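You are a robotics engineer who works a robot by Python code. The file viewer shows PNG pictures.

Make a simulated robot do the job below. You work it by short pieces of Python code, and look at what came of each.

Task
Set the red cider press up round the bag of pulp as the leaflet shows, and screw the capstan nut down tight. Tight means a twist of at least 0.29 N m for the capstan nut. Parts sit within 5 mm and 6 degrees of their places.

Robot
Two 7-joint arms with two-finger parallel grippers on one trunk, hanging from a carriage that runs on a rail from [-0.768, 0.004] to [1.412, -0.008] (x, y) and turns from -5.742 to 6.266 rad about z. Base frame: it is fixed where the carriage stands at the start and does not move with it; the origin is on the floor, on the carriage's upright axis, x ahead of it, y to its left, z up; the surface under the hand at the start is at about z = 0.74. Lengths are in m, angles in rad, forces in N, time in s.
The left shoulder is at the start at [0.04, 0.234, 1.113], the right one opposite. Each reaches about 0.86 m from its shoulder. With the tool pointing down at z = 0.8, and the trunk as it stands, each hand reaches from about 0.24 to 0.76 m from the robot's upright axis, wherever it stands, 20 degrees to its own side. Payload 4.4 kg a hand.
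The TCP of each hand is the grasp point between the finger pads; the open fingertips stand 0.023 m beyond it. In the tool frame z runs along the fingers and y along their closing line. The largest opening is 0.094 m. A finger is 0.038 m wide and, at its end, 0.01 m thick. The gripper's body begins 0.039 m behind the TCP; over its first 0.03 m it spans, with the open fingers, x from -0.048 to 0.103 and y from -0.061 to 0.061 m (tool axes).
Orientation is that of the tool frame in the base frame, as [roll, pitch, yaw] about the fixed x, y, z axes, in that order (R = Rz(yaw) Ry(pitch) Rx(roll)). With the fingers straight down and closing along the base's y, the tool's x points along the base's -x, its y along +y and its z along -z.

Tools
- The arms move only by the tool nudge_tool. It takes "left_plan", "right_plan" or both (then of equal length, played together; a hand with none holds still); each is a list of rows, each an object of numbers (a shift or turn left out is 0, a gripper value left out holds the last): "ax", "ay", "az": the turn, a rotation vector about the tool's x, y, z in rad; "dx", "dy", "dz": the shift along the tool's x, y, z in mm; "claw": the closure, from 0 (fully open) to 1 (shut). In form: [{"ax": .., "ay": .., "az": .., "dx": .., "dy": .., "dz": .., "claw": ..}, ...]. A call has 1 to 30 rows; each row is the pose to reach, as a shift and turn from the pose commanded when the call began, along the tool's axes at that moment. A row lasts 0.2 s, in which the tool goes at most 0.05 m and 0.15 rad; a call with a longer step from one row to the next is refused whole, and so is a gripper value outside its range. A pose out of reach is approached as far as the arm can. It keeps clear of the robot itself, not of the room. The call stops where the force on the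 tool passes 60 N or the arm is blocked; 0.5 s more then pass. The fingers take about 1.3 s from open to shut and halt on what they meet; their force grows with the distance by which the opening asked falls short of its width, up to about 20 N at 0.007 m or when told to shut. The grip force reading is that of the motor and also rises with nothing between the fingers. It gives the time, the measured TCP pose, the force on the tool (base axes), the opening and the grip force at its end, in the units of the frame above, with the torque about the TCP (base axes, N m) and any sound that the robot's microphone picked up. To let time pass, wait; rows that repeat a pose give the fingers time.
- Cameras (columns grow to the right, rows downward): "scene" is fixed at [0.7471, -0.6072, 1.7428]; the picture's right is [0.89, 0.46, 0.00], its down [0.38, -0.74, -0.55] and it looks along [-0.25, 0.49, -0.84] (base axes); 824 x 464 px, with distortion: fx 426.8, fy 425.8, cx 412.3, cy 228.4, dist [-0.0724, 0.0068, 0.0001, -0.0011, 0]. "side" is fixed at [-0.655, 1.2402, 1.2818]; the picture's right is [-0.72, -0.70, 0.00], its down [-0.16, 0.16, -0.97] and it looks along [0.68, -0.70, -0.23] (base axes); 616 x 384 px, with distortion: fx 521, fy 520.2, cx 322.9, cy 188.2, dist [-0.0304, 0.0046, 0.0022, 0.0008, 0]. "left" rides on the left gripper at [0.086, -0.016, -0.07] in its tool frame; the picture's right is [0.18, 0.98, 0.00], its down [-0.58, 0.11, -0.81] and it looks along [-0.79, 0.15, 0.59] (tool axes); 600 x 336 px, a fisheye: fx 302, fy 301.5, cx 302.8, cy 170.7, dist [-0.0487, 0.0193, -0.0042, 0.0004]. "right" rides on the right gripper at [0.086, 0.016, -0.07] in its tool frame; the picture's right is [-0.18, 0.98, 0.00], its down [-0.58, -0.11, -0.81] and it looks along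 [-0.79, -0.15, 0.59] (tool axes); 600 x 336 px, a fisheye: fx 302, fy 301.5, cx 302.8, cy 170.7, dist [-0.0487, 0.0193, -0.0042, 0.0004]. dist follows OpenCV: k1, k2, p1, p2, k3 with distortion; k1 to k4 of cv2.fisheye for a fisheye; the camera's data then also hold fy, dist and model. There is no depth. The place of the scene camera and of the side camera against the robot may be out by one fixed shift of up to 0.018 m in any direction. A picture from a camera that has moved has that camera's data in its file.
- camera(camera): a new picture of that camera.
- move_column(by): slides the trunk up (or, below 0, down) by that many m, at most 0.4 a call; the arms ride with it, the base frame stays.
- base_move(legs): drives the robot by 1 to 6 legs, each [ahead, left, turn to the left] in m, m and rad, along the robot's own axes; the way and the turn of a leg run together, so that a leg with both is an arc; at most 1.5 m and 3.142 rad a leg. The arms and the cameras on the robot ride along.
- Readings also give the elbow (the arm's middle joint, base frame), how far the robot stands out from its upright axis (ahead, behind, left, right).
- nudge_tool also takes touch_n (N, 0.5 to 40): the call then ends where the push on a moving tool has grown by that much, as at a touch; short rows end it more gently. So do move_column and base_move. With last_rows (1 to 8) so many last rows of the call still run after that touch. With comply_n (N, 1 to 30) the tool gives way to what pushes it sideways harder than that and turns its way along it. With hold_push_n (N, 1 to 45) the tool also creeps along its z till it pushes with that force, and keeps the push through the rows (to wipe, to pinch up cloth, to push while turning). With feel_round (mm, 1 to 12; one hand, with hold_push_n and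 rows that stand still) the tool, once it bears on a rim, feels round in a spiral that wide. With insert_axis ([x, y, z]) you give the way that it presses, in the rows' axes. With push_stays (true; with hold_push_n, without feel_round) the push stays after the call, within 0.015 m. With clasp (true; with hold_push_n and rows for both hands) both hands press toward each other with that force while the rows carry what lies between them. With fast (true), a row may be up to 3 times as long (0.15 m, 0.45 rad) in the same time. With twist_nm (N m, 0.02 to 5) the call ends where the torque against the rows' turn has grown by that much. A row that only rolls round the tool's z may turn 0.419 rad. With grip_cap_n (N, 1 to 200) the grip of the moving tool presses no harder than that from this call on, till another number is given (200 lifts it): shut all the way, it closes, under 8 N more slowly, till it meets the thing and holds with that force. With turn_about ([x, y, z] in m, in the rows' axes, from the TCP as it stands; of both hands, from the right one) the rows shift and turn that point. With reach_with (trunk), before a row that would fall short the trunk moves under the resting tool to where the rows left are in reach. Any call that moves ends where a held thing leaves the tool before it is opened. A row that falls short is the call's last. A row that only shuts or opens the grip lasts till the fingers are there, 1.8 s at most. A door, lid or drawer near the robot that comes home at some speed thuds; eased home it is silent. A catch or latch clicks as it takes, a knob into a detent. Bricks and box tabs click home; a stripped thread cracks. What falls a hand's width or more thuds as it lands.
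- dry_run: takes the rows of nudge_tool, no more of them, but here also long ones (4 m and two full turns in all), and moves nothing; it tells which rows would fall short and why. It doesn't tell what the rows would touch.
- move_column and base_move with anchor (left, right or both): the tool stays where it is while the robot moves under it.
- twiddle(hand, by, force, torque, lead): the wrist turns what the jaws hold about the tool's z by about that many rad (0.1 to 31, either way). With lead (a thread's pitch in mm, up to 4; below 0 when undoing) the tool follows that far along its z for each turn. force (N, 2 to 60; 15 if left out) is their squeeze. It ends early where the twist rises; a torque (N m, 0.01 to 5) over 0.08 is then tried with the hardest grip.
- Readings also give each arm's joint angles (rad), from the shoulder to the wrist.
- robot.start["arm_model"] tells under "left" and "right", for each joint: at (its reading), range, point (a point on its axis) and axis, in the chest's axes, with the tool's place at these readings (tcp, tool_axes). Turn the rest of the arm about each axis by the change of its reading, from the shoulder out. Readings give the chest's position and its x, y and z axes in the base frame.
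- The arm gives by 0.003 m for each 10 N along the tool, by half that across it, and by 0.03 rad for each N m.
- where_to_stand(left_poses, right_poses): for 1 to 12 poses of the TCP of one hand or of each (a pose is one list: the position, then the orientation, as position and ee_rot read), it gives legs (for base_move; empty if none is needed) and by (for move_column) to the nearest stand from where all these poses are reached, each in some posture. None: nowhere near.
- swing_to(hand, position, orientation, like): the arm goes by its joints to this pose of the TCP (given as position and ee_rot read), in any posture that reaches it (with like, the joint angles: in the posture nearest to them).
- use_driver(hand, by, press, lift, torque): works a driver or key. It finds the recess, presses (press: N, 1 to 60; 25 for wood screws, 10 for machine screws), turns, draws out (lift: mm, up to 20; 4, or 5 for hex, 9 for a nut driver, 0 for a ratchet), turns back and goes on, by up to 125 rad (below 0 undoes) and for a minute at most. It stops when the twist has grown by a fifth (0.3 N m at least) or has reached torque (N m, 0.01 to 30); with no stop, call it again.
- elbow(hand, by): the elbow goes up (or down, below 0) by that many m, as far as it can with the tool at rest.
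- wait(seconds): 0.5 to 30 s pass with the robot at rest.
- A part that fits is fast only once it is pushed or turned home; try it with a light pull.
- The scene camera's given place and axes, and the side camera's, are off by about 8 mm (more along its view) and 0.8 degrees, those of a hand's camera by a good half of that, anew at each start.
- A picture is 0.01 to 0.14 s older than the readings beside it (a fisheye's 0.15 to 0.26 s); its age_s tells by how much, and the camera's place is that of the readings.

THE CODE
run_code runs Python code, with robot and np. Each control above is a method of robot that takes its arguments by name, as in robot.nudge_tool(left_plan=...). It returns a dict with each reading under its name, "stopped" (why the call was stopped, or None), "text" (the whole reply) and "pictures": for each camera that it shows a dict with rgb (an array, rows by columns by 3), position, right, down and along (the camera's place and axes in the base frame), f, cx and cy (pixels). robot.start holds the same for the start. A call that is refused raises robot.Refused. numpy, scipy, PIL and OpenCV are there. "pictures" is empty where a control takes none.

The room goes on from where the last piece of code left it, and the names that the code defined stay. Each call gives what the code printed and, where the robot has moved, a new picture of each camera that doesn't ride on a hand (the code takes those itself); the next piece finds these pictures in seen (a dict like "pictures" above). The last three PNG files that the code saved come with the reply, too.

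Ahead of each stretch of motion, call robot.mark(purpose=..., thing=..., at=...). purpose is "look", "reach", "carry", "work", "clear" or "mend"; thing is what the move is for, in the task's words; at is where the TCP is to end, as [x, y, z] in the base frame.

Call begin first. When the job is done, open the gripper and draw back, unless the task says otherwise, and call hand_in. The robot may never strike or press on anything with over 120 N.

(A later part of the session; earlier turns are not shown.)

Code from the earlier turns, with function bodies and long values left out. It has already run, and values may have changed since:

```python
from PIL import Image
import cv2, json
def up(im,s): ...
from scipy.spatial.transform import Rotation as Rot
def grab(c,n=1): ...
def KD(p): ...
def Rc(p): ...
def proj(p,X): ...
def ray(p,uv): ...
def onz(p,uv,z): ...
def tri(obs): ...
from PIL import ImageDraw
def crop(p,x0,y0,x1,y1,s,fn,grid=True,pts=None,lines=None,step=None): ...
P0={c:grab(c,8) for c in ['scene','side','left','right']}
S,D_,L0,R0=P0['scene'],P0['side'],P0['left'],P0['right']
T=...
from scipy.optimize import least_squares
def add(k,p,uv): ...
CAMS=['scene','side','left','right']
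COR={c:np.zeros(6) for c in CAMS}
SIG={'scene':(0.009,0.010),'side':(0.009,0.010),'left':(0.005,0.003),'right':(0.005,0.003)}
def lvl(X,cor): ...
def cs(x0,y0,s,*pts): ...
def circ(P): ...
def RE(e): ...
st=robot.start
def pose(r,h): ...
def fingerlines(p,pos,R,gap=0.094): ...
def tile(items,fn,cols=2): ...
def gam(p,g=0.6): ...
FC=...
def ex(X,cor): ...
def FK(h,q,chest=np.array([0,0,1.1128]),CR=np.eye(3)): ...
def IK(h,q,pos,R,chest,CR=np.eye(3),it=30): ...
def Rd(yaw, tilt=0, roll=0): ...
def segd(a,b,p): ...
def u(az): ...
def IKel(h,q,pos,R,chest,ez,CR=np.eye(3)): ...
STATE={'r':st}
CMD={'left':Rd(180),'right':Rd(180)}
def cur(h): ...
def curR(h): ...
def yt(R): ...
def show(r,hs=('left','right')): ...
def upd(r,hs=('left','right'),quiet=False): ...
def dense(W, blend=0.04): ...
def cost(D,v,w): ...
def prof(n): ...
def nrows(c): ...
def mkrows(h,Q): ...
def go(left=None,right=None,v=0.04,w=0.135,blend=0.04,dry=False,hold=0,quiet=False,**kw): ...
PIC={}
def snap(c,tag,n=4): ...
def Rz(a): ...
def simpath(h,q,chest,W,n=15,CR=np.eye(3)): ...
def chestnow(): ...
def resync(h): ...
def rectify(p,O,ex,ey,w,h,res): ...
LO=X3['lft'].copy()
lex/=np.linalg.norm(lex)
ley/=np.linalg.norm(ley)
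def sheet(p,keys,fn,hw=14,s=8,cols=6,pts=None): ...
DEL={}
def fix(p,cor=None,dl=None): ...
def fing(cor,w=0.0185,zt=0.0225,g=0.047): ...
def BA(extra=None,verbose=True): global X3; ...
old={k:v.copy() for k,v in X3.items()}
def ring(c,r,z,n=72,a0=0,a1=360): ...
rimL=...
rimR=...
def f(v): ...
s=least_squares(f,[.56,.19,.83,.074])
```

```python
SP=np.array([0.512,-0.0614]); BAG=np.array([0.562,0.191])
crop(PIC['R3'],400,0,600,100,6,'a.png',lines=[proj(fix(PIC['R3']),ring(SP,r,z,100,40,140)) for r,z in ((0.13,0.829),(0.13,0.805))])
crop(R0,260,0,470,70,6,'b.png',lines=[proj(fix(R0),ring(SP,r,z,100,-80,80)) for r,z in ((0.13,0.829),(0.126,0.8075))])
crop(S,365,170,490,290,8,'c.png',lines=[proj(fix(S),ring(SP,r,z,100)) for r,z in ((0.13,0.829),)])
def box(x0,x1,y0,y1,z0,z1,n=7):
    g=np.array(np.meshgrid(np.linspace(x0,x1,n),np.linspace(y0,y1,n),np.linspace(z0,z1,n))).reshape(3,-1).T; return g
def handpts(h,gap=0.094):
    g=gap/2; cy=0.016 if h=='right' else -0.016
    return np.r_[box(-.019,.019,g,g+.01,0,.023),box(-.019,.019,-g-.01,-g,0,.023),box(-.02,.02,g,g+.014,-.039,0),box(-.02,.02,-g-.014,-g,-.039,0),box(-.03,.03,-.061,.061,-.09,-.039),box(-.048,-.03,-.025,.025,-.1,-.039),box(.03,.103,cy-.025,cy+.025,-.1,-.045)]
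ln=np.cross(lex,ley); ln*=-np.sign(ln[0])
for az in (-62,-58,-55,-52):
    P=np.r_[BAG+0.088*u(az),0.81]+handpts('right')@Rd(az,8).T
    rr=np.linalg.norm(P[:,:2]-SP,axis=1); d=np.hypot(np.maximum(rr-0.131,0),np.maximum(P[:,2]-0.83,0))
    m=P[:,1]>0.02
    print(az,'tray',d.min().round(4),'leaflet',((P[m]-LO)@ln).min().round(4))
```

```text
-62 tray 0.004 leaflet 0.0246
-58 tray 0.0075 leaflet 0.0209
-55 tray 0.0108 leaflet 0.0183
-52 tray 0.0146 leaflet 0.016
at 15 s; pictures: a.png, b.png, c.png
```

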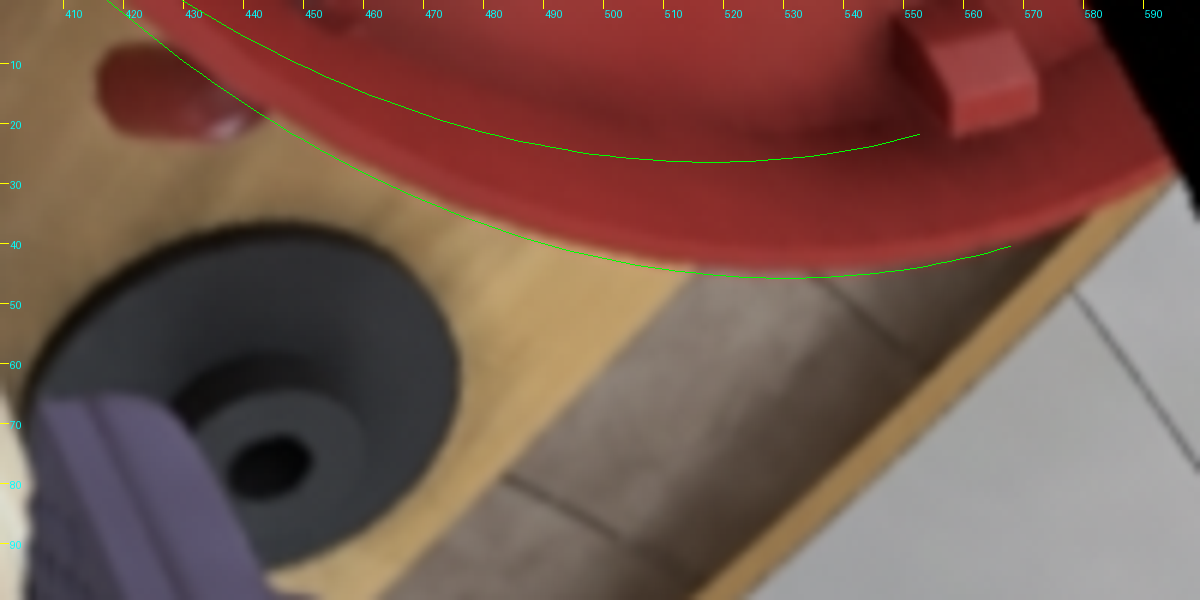

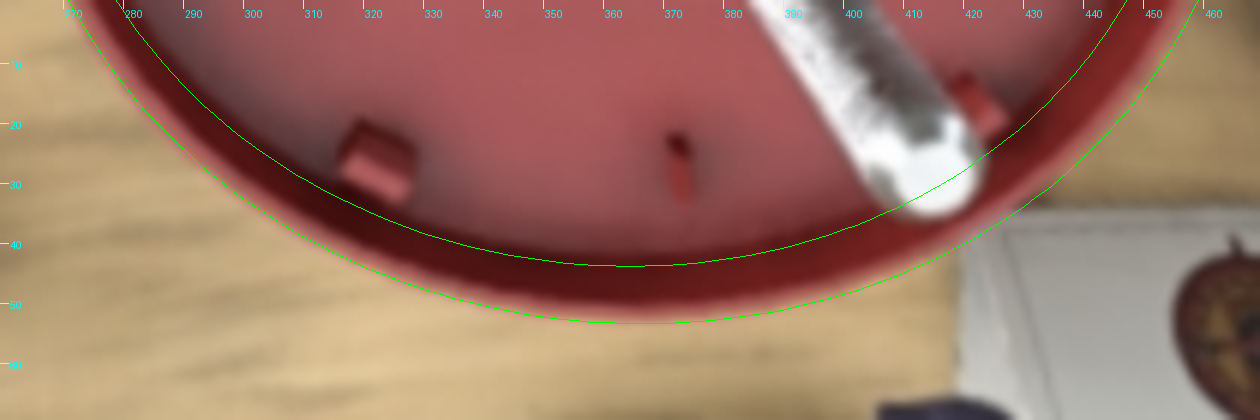

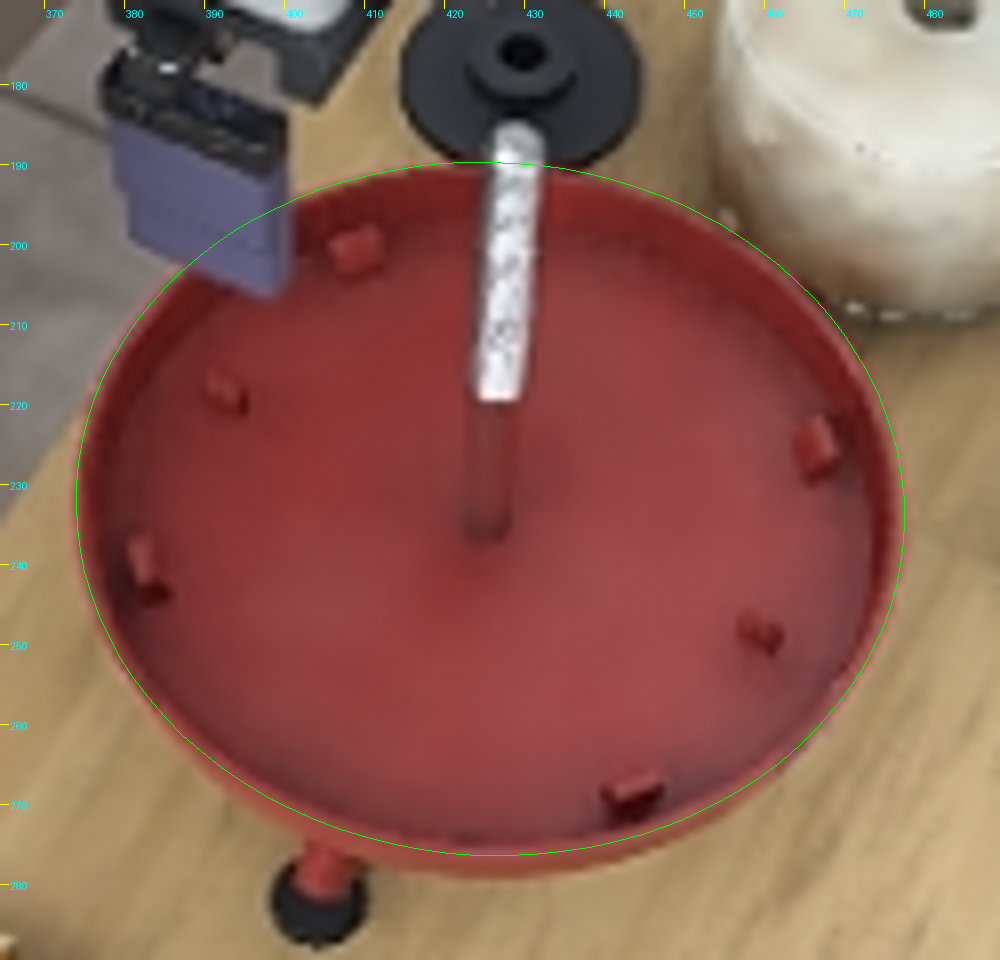

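```python
AZ=-54
pl=BAG+0.088*u(AZ+180); pr=BAG+0.088*u(AZ)
robot.mark(purpose='reach',thing='bag of pulp',at=[*pr,0.809])
r=go(left=[[*pl,0.868,AZ+180,8]],right=[[*pr,0.868,AZ,8]],v=0.025)
a=snap('left','L4',6); b=snap('right','R4',8)
r=go(left=[[*pl,0.809]],right=[[*pr,0.809]],v=0.015,touch_n=6)
a=snap('left','L5',6); b=snap('right','R5',8)
up(a['rgb'],2).save('a.png'); up(b['rgb'],2).save('b.png')
Image.fromarray(rectify(PIC['R4'],LO+lex*0.28+ley*0.11,lex,ley,0.14,0.19,0.00013)).save('c.png')
```

```text
t 15.9 stopped: None
  left [0.5087, 0.266, 0.867] yaw/tilt/roll [125.82, 8.02, -0.26] F [-0.6, 0.0, -0.1] M [-0.04, 0.01, 0.04] gap 0.0941 grip 0.0 elbow [0.3107, 0.5422, 1.1117] q [0.96, 0.867, -1.548, 2.051, 0.998, -1.229, 0.091]
  right [0.6138, 0.1215, 0.8678] yaw/tilt/roll [-54.09, 7.91, 0.32] F [-0.2, 0.1, 0.4] M [0.0, -0.04, 0.0] gap 0.0938 grip 0.2 elbow [0.6138, -0.1807, 1.189] q [1.421, 0.159, -2.053, 1.511, -1.611, 0.951, 2.519]
   | left joints allow a turn about the tool's z of: [3.491, -3.84]
   | right joints allow a turn about the tool's z of: [0.524, -5.411]
t 18.7 stopped: None
  left [0.5119, 0.2597, 0.8098] yaw/tilt/roll [125.82, 8.14, -0.26] F [1.5, -0.3, 0.2] M [0.02, 0.0, 0.03] gap 0.0941 grip 0.0 elbow [0.3147, 0.5268, 1.0809] q [0.88, 0.805, -1.574, 1.916, 0.925, -1.141, 0.063]
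  right [0.6113, 0.1196, 0.8092] yaw/tilt/roll [-54.09, 7.91, 0.32] F [0.1, 0.8, 1.0] M [0.0, 0.0, 0.01] gap 0.0938 grip 0.1 elbow [0.5992, -0.1716, 1.1509] q [1.312, 0.127, -2.082, 1.395, -1.656, 0.894, 2.473]
   | left joints allow a turn about the tool's z of: [3.491, -4.189]
   | right joints allow a turn about the tool's z of: [0.524, -5.411]
at 19 s; pictures: scene, side, a.png, b.png, c.png
```

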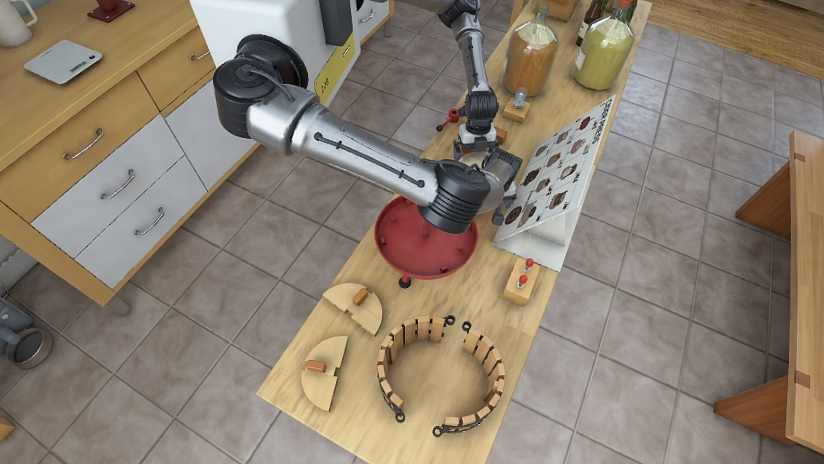

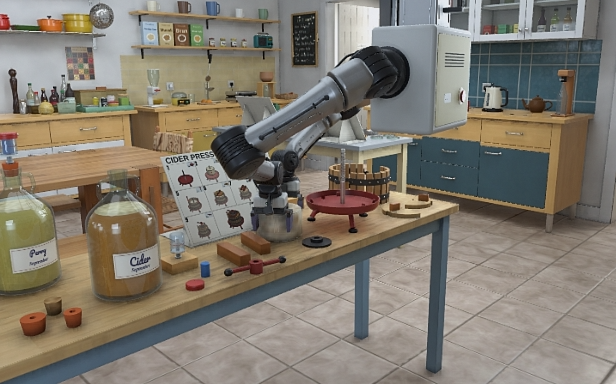

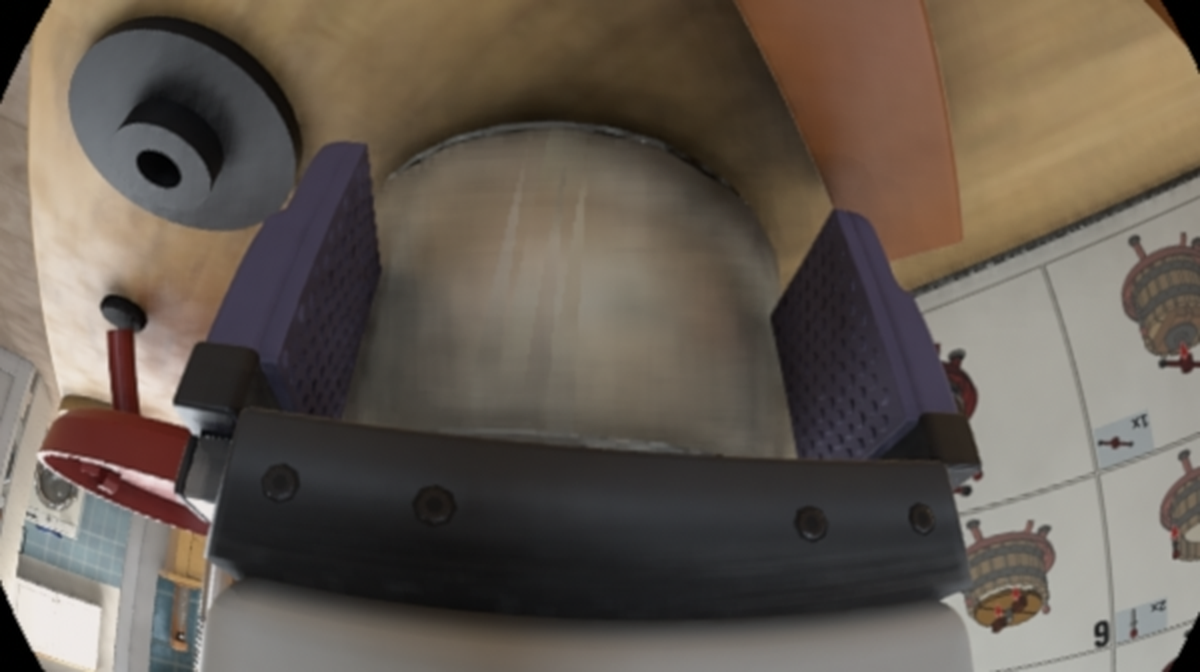

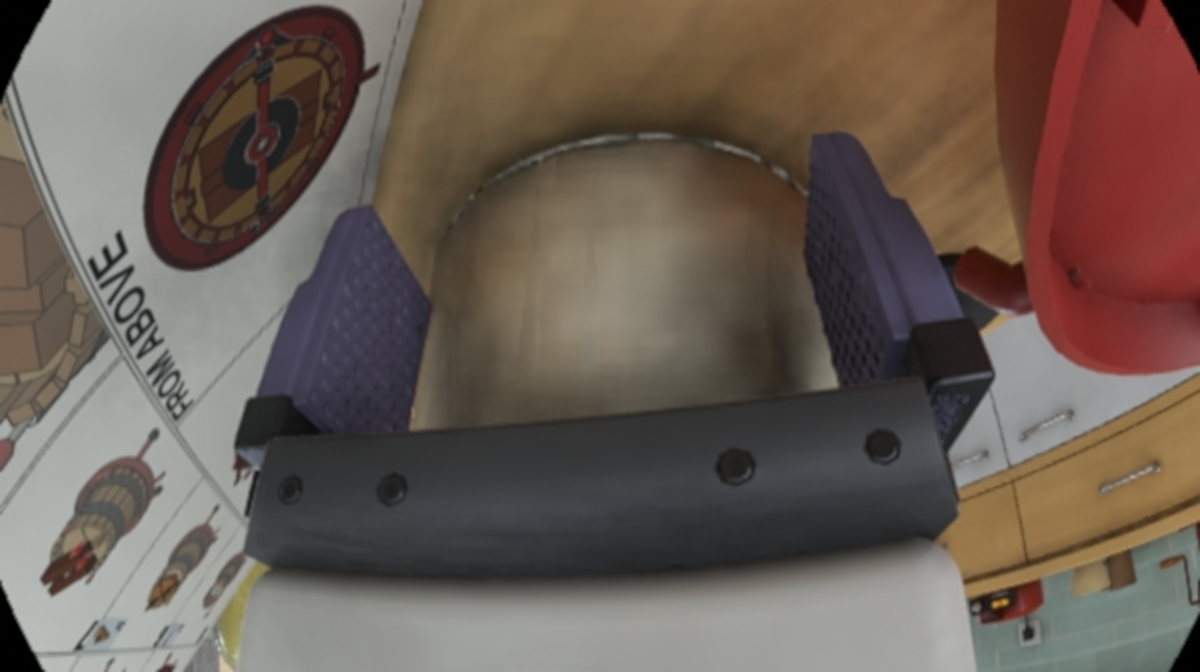

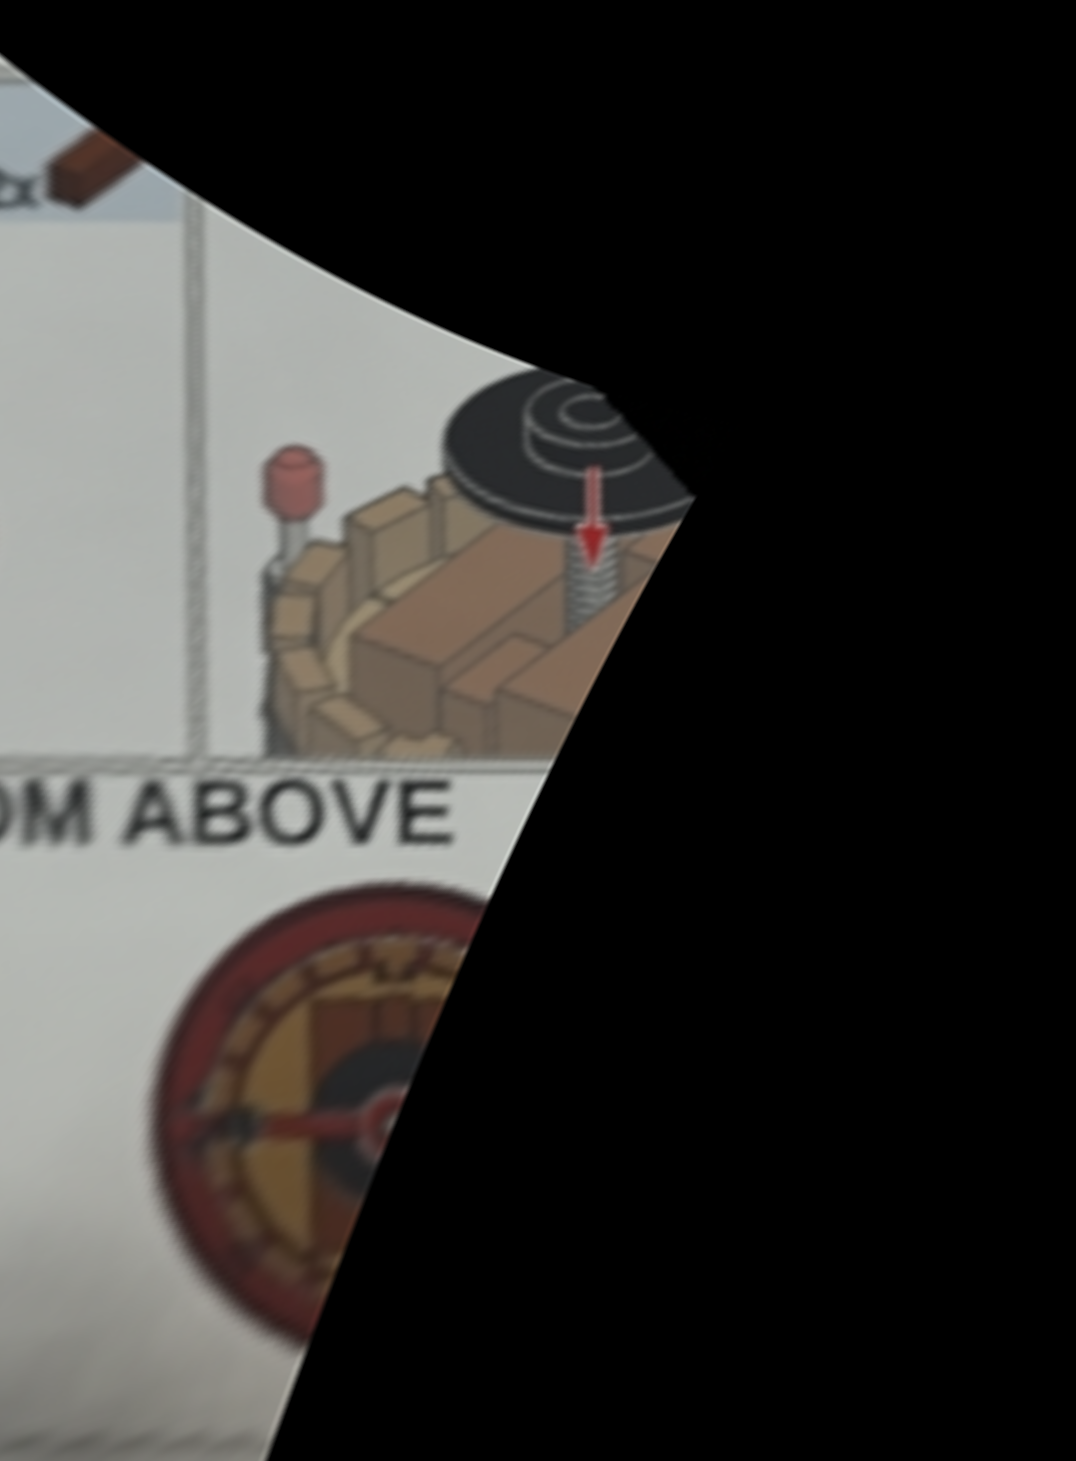

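```python
Image.fromarray(rectify(PIC['R5'],LO+lex*0.285+ley*0.205,lex,ley,0.09,0.09,0.00008)).save('c.png')
def midpt():
    return CMD['right'].T@((cur('left')-cur('right'))/2)
z=[dict(claw=0.0)]*5
r=upd(robot.nudge_tool(left_plan=z,right_plan=z,hold_push_n=12,clasp=True,turn_about=midpt().tolist()))
print(np.linalg.norm(cur('left')-cur('right')),(cur('left')+cur('right'))/2)
a=snap('left','L6',3); b=snap('right','R6',3)
up(a['rgb'],2).save('a.png'); up(b['rgb'],2).save('b.png')
```

```text
t 19.9 stopped: None
  left [0.5157, 0.258, 0.8092] yaw/tilt/roll [125.94, 7.22, -0.2] F [-9.8, 11.5, 3.9] M [0.17, 0.12, -0.05] gap 0.0941 grip 0.0 elbow [0.3177, 0.5203, 1.0797] q [0.885, 0.787, -1.574, 1.906, 0.929, -1.161, 0.066]
  right [0.6078, 0.1267, 0.8088] yaw/tilt/roll [-53.34, 7.51, 0.43] F [4.5, -7.5, 3.1] M [-0.19, -0.01, 0.5] gap 0.0938 grip 0.0 elbow [0.6019, -0.1619, 1.1504] q [1.312, 0.112, -2.082, 1.386, -1.658, 0.906, 2.473]
   | left_mean force: [-6.08, 7.79, 2.41]
   | right_mean force: [3.2, -5.52, 1.08]
   | left joints allow a turn about the tool's z of: [3.665, -4.189]
   | right joints allow a turn about the tool's z of: [0.524, -5.411]
0.16038160742429286 [0.56175 0.19235 0.809  ]
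at 20 s; pictures: scene, side, c.png, a.png, b.png
```

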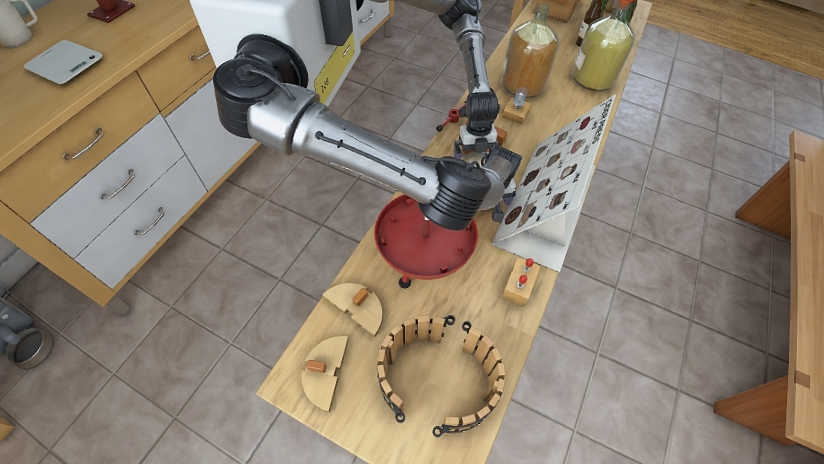

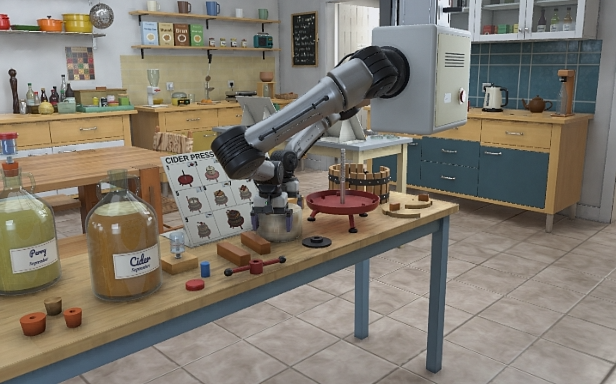

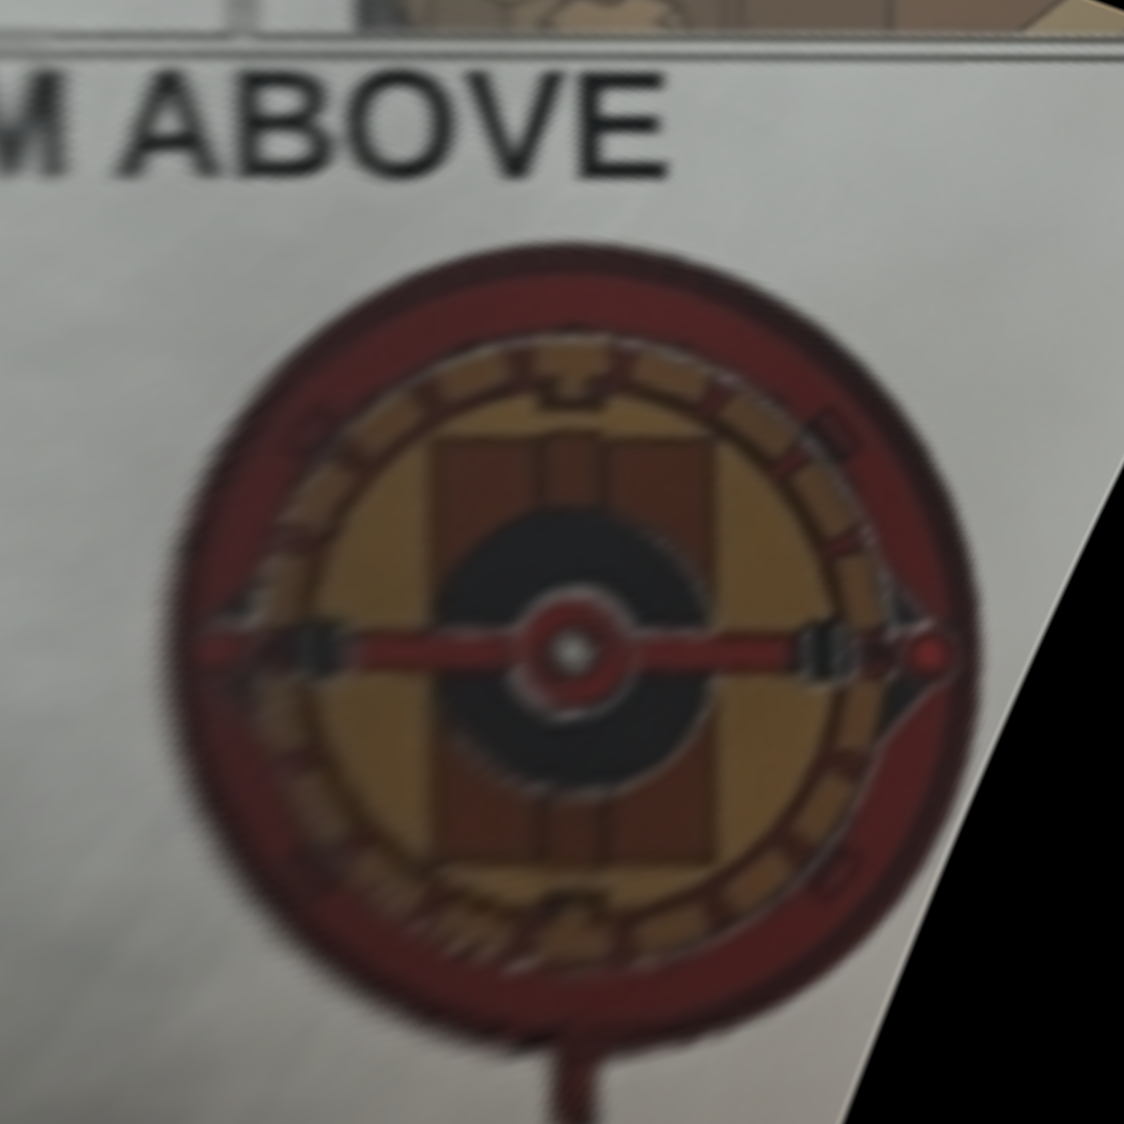

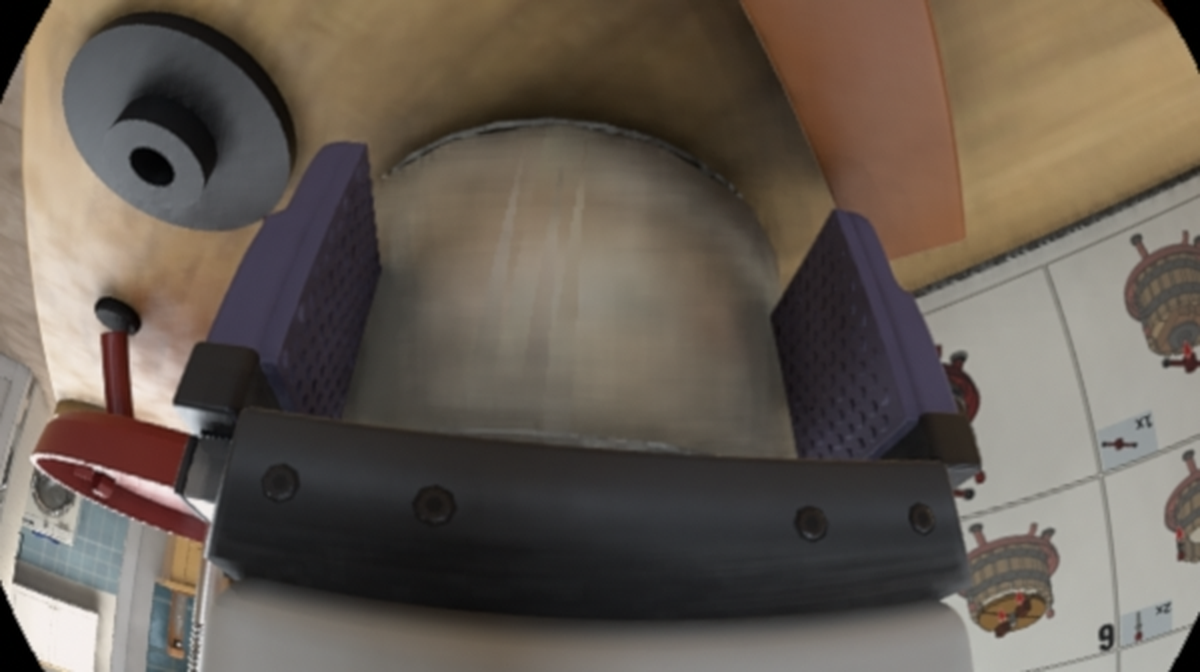

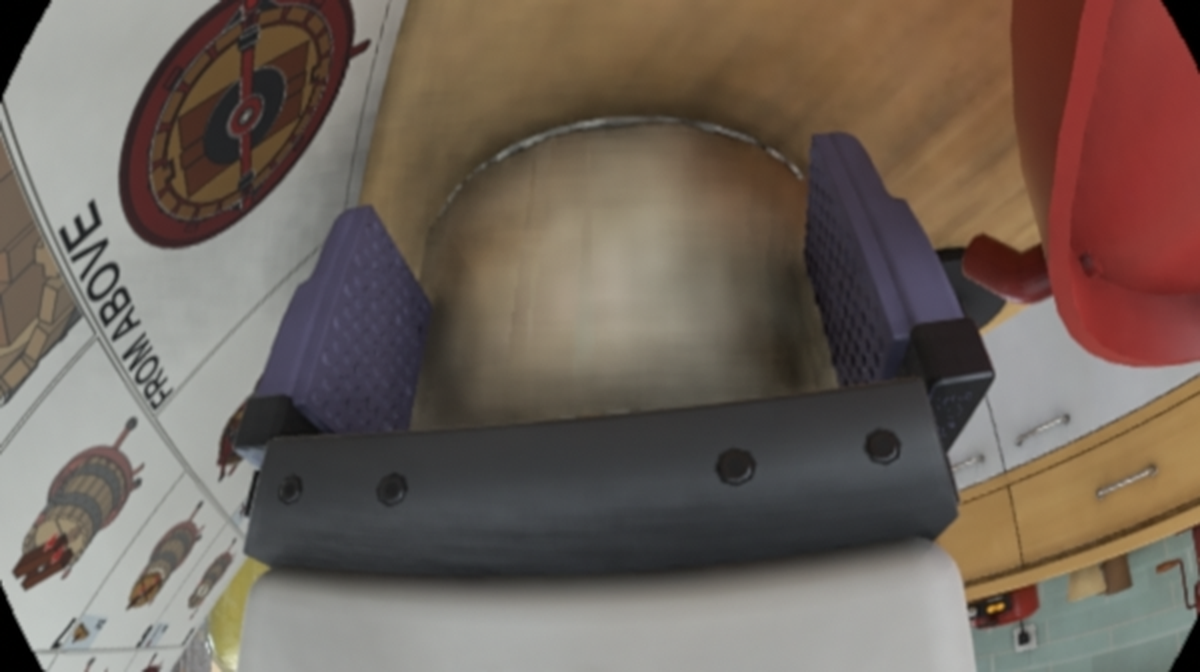

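```python
def carry2(W,v=0.02,blend=0.04,force=14,hold=0,**kw):
    # both hands, same base-frame shifts of the bag's middle
    D=dense([np.zeros(6)]+[np.r_[x,0,0,0] for x in W],blend); c=cost(D,v,0.1); n=nrows(c[-1]); s=prof(n)[0]
    Q=np.array([np.interp(s*c[-1],c,D[:,k]) for k in range(3)]).T
    if hold: Q=np.r_[Q,[Q[-1]]*hold]
    assert len(Q)<=30,len(Q)
    pl={h+'_plan':[dict(zip(('dx','dy','dz'),(CMD[h].T@d*1000).tolist())) for d in Q] for h in ('left','right')}
    if force: kw.update(hold_push_n=force,clasp=True,turn_about=midpt().tolist())
    r=upd(robot.nudge_tool(**pl,**kw))
    print('span',np.linalg.norm(cur('left')-cur('right')).round(4),'mid',((cur('left')+cur('right'))/2).round(4),'sumF',np.round(np.add(r['left_ft_force'],r['right_ft_force']),1))
    return r
robot.mark(purpose='carry',thing='bag of pulp',at=[*(SP+0.08*u(AZ)),0.878])
r=carry2([[0,0,0.035]],v=0.008,force=15,hold=2)
a=snap('left','L7',3); b=snap('right','R7',3)
up(a['rgb'],2).save('a.png'); up(b['rgb'],2).save('b.png')
```

```text
t 21.9 stopped: None
  left [0.5128, 0.254, 0.84] yaw/tilt/roll [126.17, 6.42, -0.32] F [-6.7, 12.7, -7.9] M [0.32, 0.36, -0.18] gap 0.0941 grip 0.0 elbow [0.3221, 0.5246, 1.0886] q [0.923, 0.803, -1.553, 1.972, 0.965, -1.234, 0.093]
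  right [0.6072, 0.1244, 0.8399] yaw/tilt/roll [-53.11, 6.59, 0.26] F [6.4, -12.3, -6.7] M [-0.26, -0.3, 0.5] gap 0.0938 grip 0.0 elbow [0.6093, -0.1712, 1.172] q [1.37, 0.131, -2.068, 1.466, -1.658, 0.946, 2.519]
   | left_mean force: [-7.15, 13.53, -7.03]
   | right_mean force: [7.1, -13.69, -7.7]
   | left joints allow a turn about the tool's z of: [3.491, -4.189]
   | right joints allow a turn about the tool's z of: [0.524, -5.411]
span 0.1603 mid [0.56   0.1892 0.84  ] sumF [ -0.3   0.4 -14.6]
at 22 s; pictures: scene, side, a.png, b.png
```

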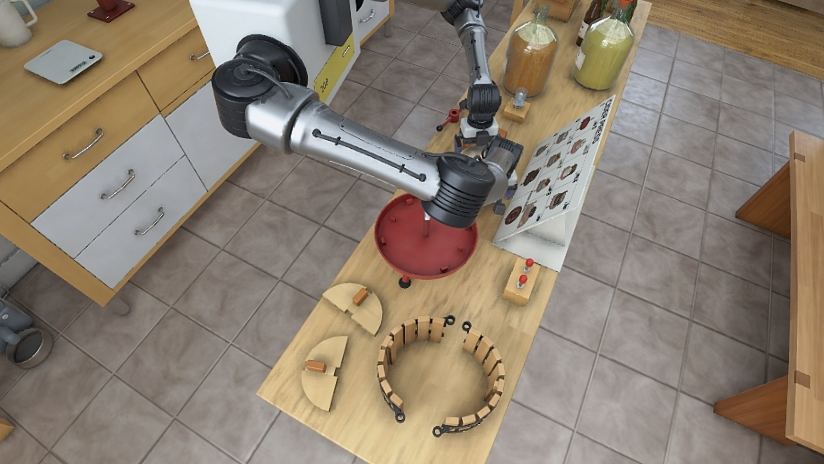

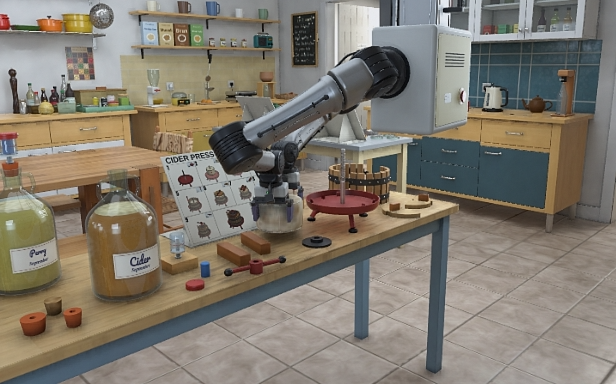

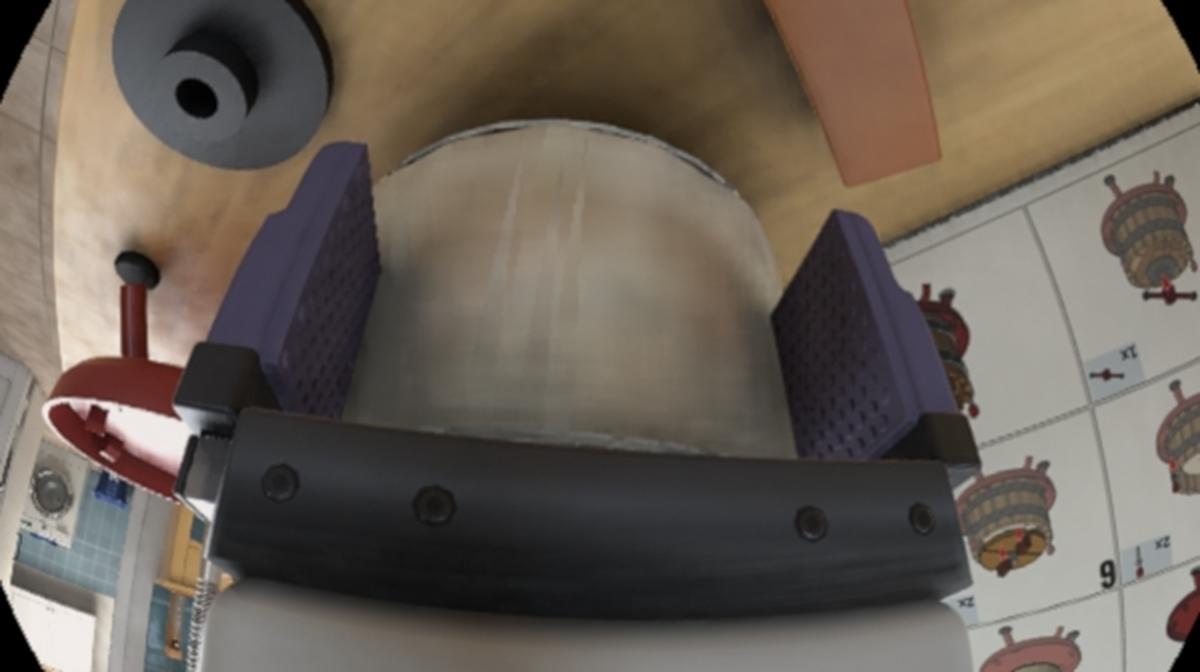

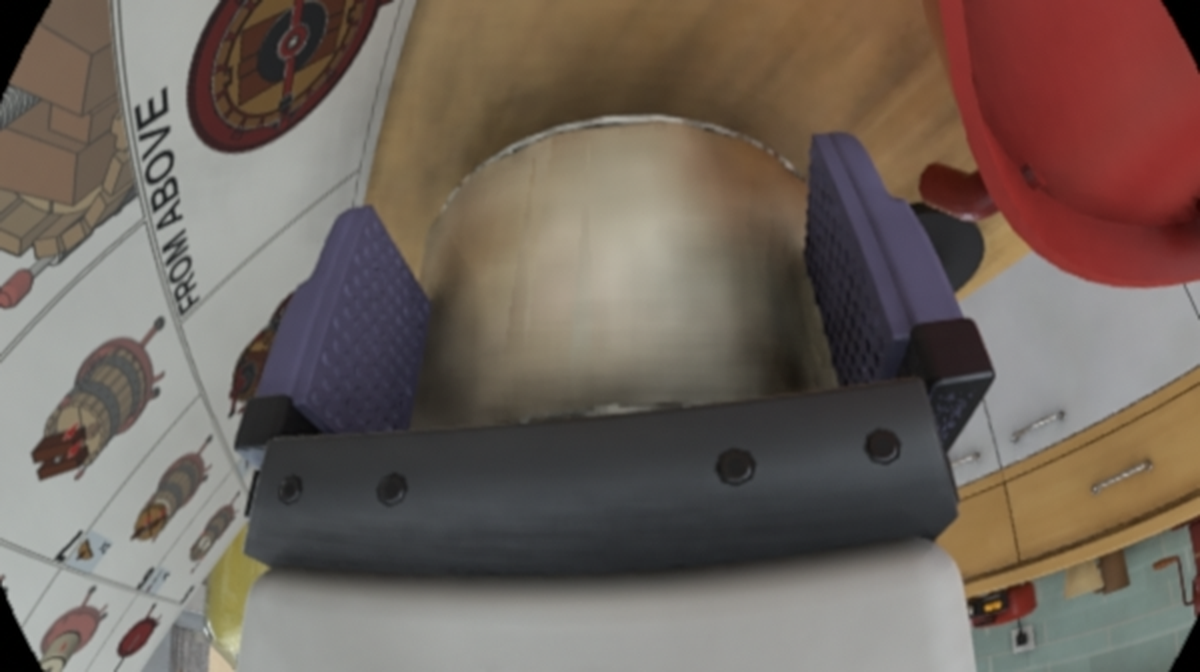

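```python
m=(cur('left')+cur('right'))/2; d=np.r_[SP,1.088]-m
r=carry2([[0,0,d[2]],d],v=0.021,blend=0.05,force=22,hold=1)
a=snap('left','L8',4); b=snap('right','R8',4)
up(a['rgb'],2).save('a.png'); up(b['rgb'],2).save('b.png')
p=snap('side','D8',4); crop(p,290,70,400,230,7,'c.png')
```

```text
t 27.7 stopped: None
  left [0.4867, -0.0235, 1.0915] yaw/tilt/roll [126.11, 7.91, -0.02] F [0.3, -0.1, 0.1] M [0.05, 0.0, 0.0] gap 0.0941 grip 0.0 elbow [0.5095, 0.3088, 1.1765] q [1.333, 0.077, -1.403, 2.098, 1.332, -1.724, 0.822]
  right [0.5412, -0.0965, 1.0927] yaw/tilt/roll [-54.03, 7.91, 0.03] F [0.4, 1.1, -0.5] M [0.0, -0.01, 0.0] gap 0.0938 grip 0.1 elbow [0.5486, -0.4345, 1.309] q [1.801, 0.888, -1.864, 2.365, -1.473, 1.272, 2.581]
   | left joints allow a turn about the tool's z of: [2.793, -2.269]
   | right joints allow a turn about the tool's z of: [0.349, -2.793]
   | heard: thud
span 0.0911 mid [ 0.514  -0.06    1.0921] sumF [ 0.7  1.  -0.4]
at 28 s; pictures: scene, side, a.png, b.png, c.png
```

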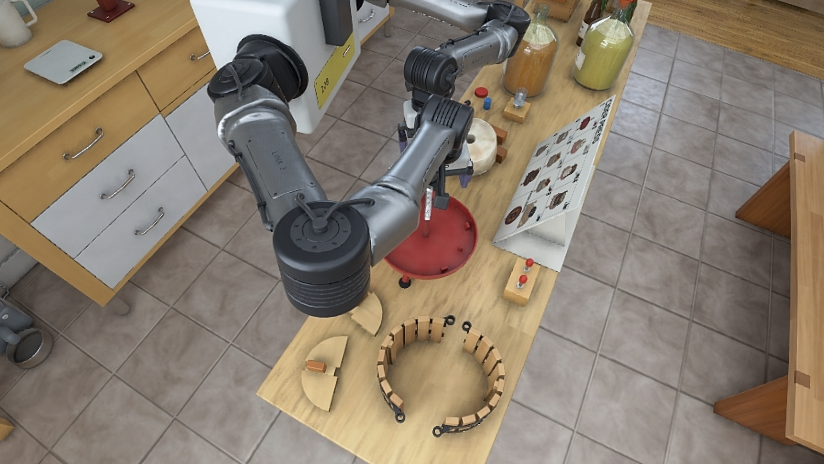

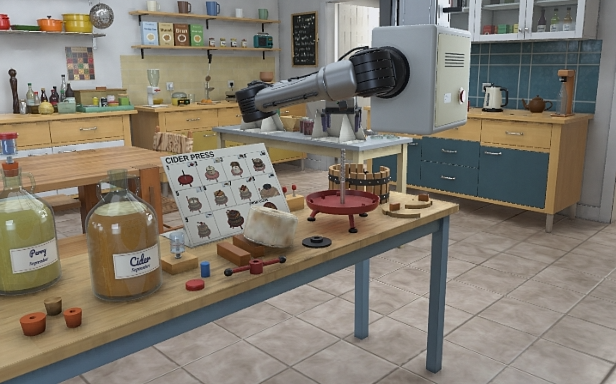

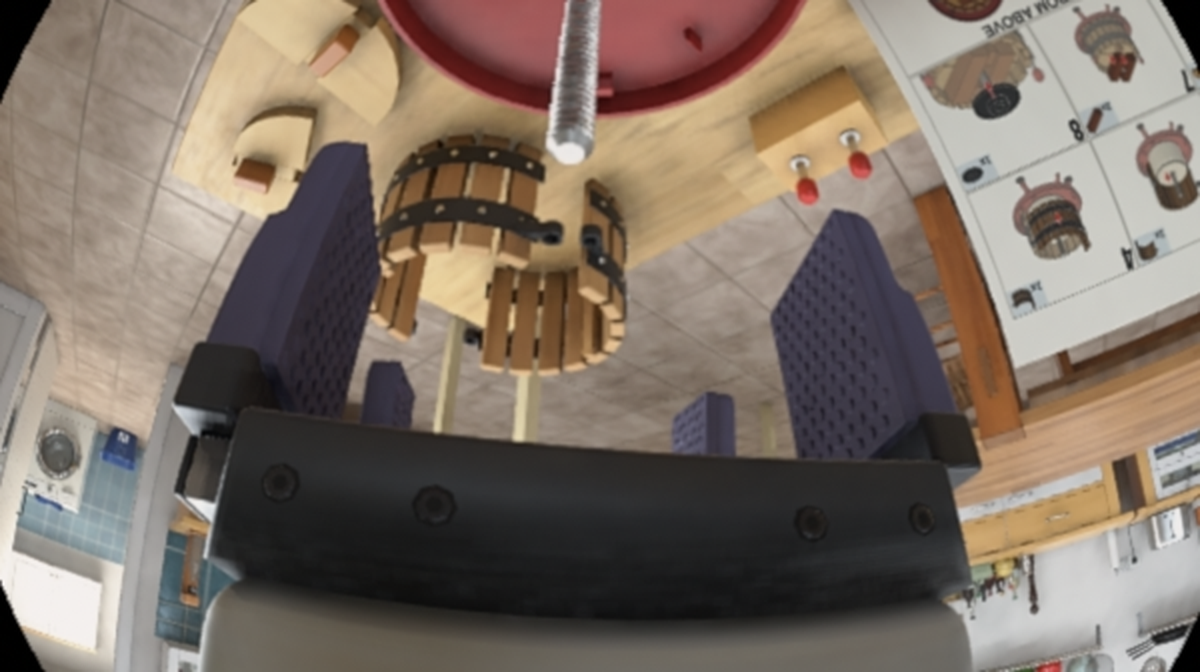

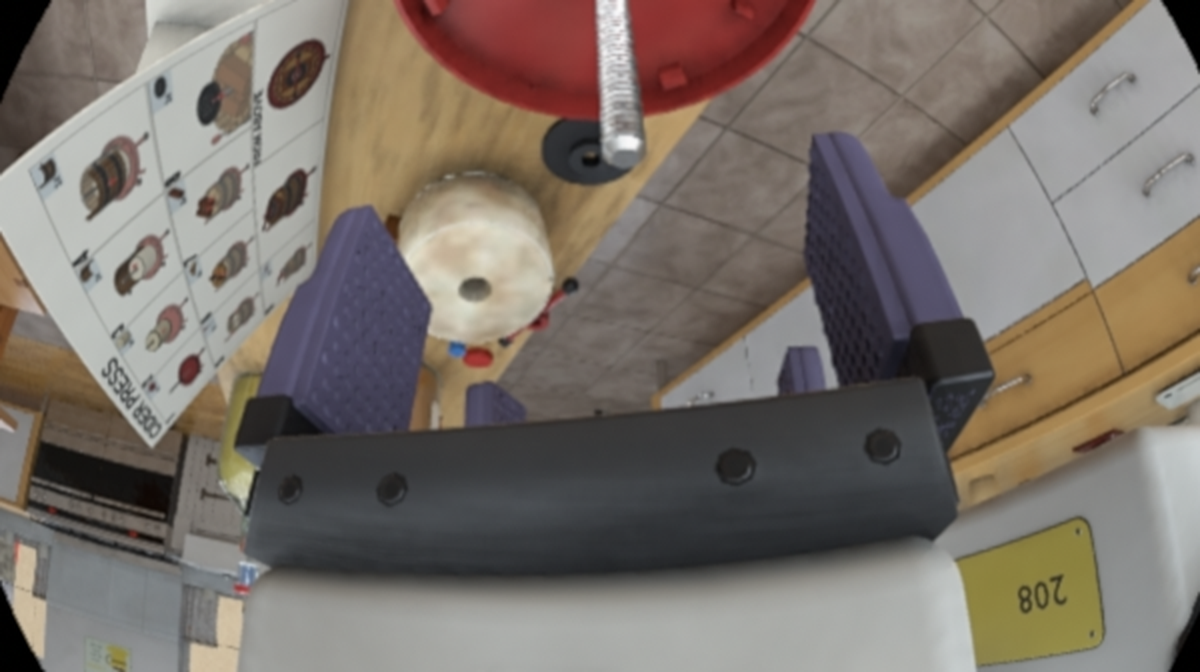

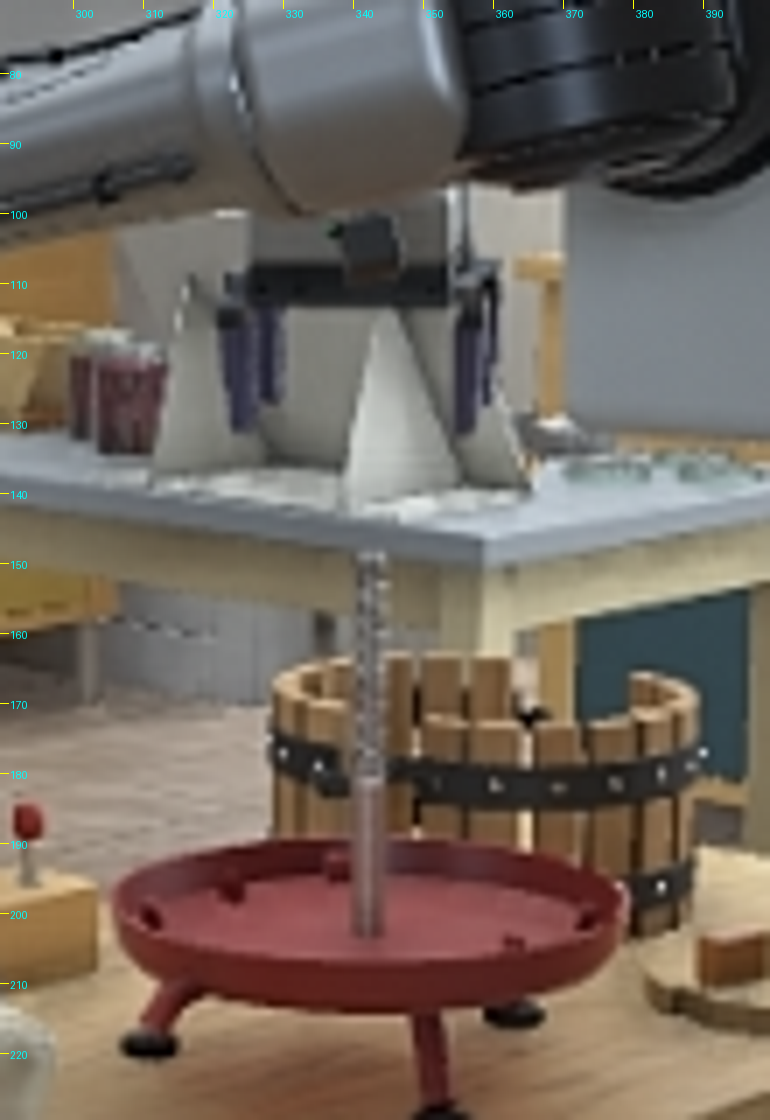

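```python
print(STATE['r']['text'])
ps=snap('scene','S8',8); pd=snap('side','D8',8); pr_=snap('right','R8',8)
crop(ps,430,80,540,200,10,'a.png')
crop(pd,190,185,340,290,9,'b.png')
crop(pr_,180,50,330,200,8,'c.png')
```

```text
time: 27.7
left_position: [0.4867, -0.0235, 1.0915]
left_ee_rot: [3.142, 0.138, 2.201]
left_ft_force: [0.3, -0.1, 0.1]
left_ft_torque: [0.05, 0.0, 0.0]
left_finger_gap: 0.0941
left_grasp_force: 0.0
left_joint angles: [1.333, 0.077, -1.403, 2.098, 1.332, -1.724, 0.822]
left_elbow: [0.5095, 0.3088, 1.1765]
right_position: [0.5412, -0.0965, 1.0927]
right_ee_rot: [3.141, 0.138, -0.943]
right_ft_force: [0.4, 1.1, -0.5]
right_ft_torque: [0.0, -0.01, 0.0]
right_finger_gap: 0.0938
right_grasp_force: 0.1
right_joint angles: [1.801, 0.888, -1.864, 2.365, -1.473, 1.272, 2.581]
right_elbow: [0.5486, -0.4345, 1.309]
left joints allow a turn about the tool's z of: [2.793, -2.269]
right joints allow a turn about the tool's z of: [0.349, -2.793]
trunk travel left (down, up): [-0.398, 0.372]
robot x, y, heading: [0.1587, 0.0022, 0.199]
stands out: [0.481, 0.094, 0.306, 0.58]
chest position: [0.1593, -0.0007, 1.2615]
chest axes: [[0.9794, 0.202, -0.0001], [-0.202, 0.9794, -0.0001], [0.0, 0.0001, 1.0]]
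heard: thud
at 28 s; pictures: a.png, b.png, c.png
```

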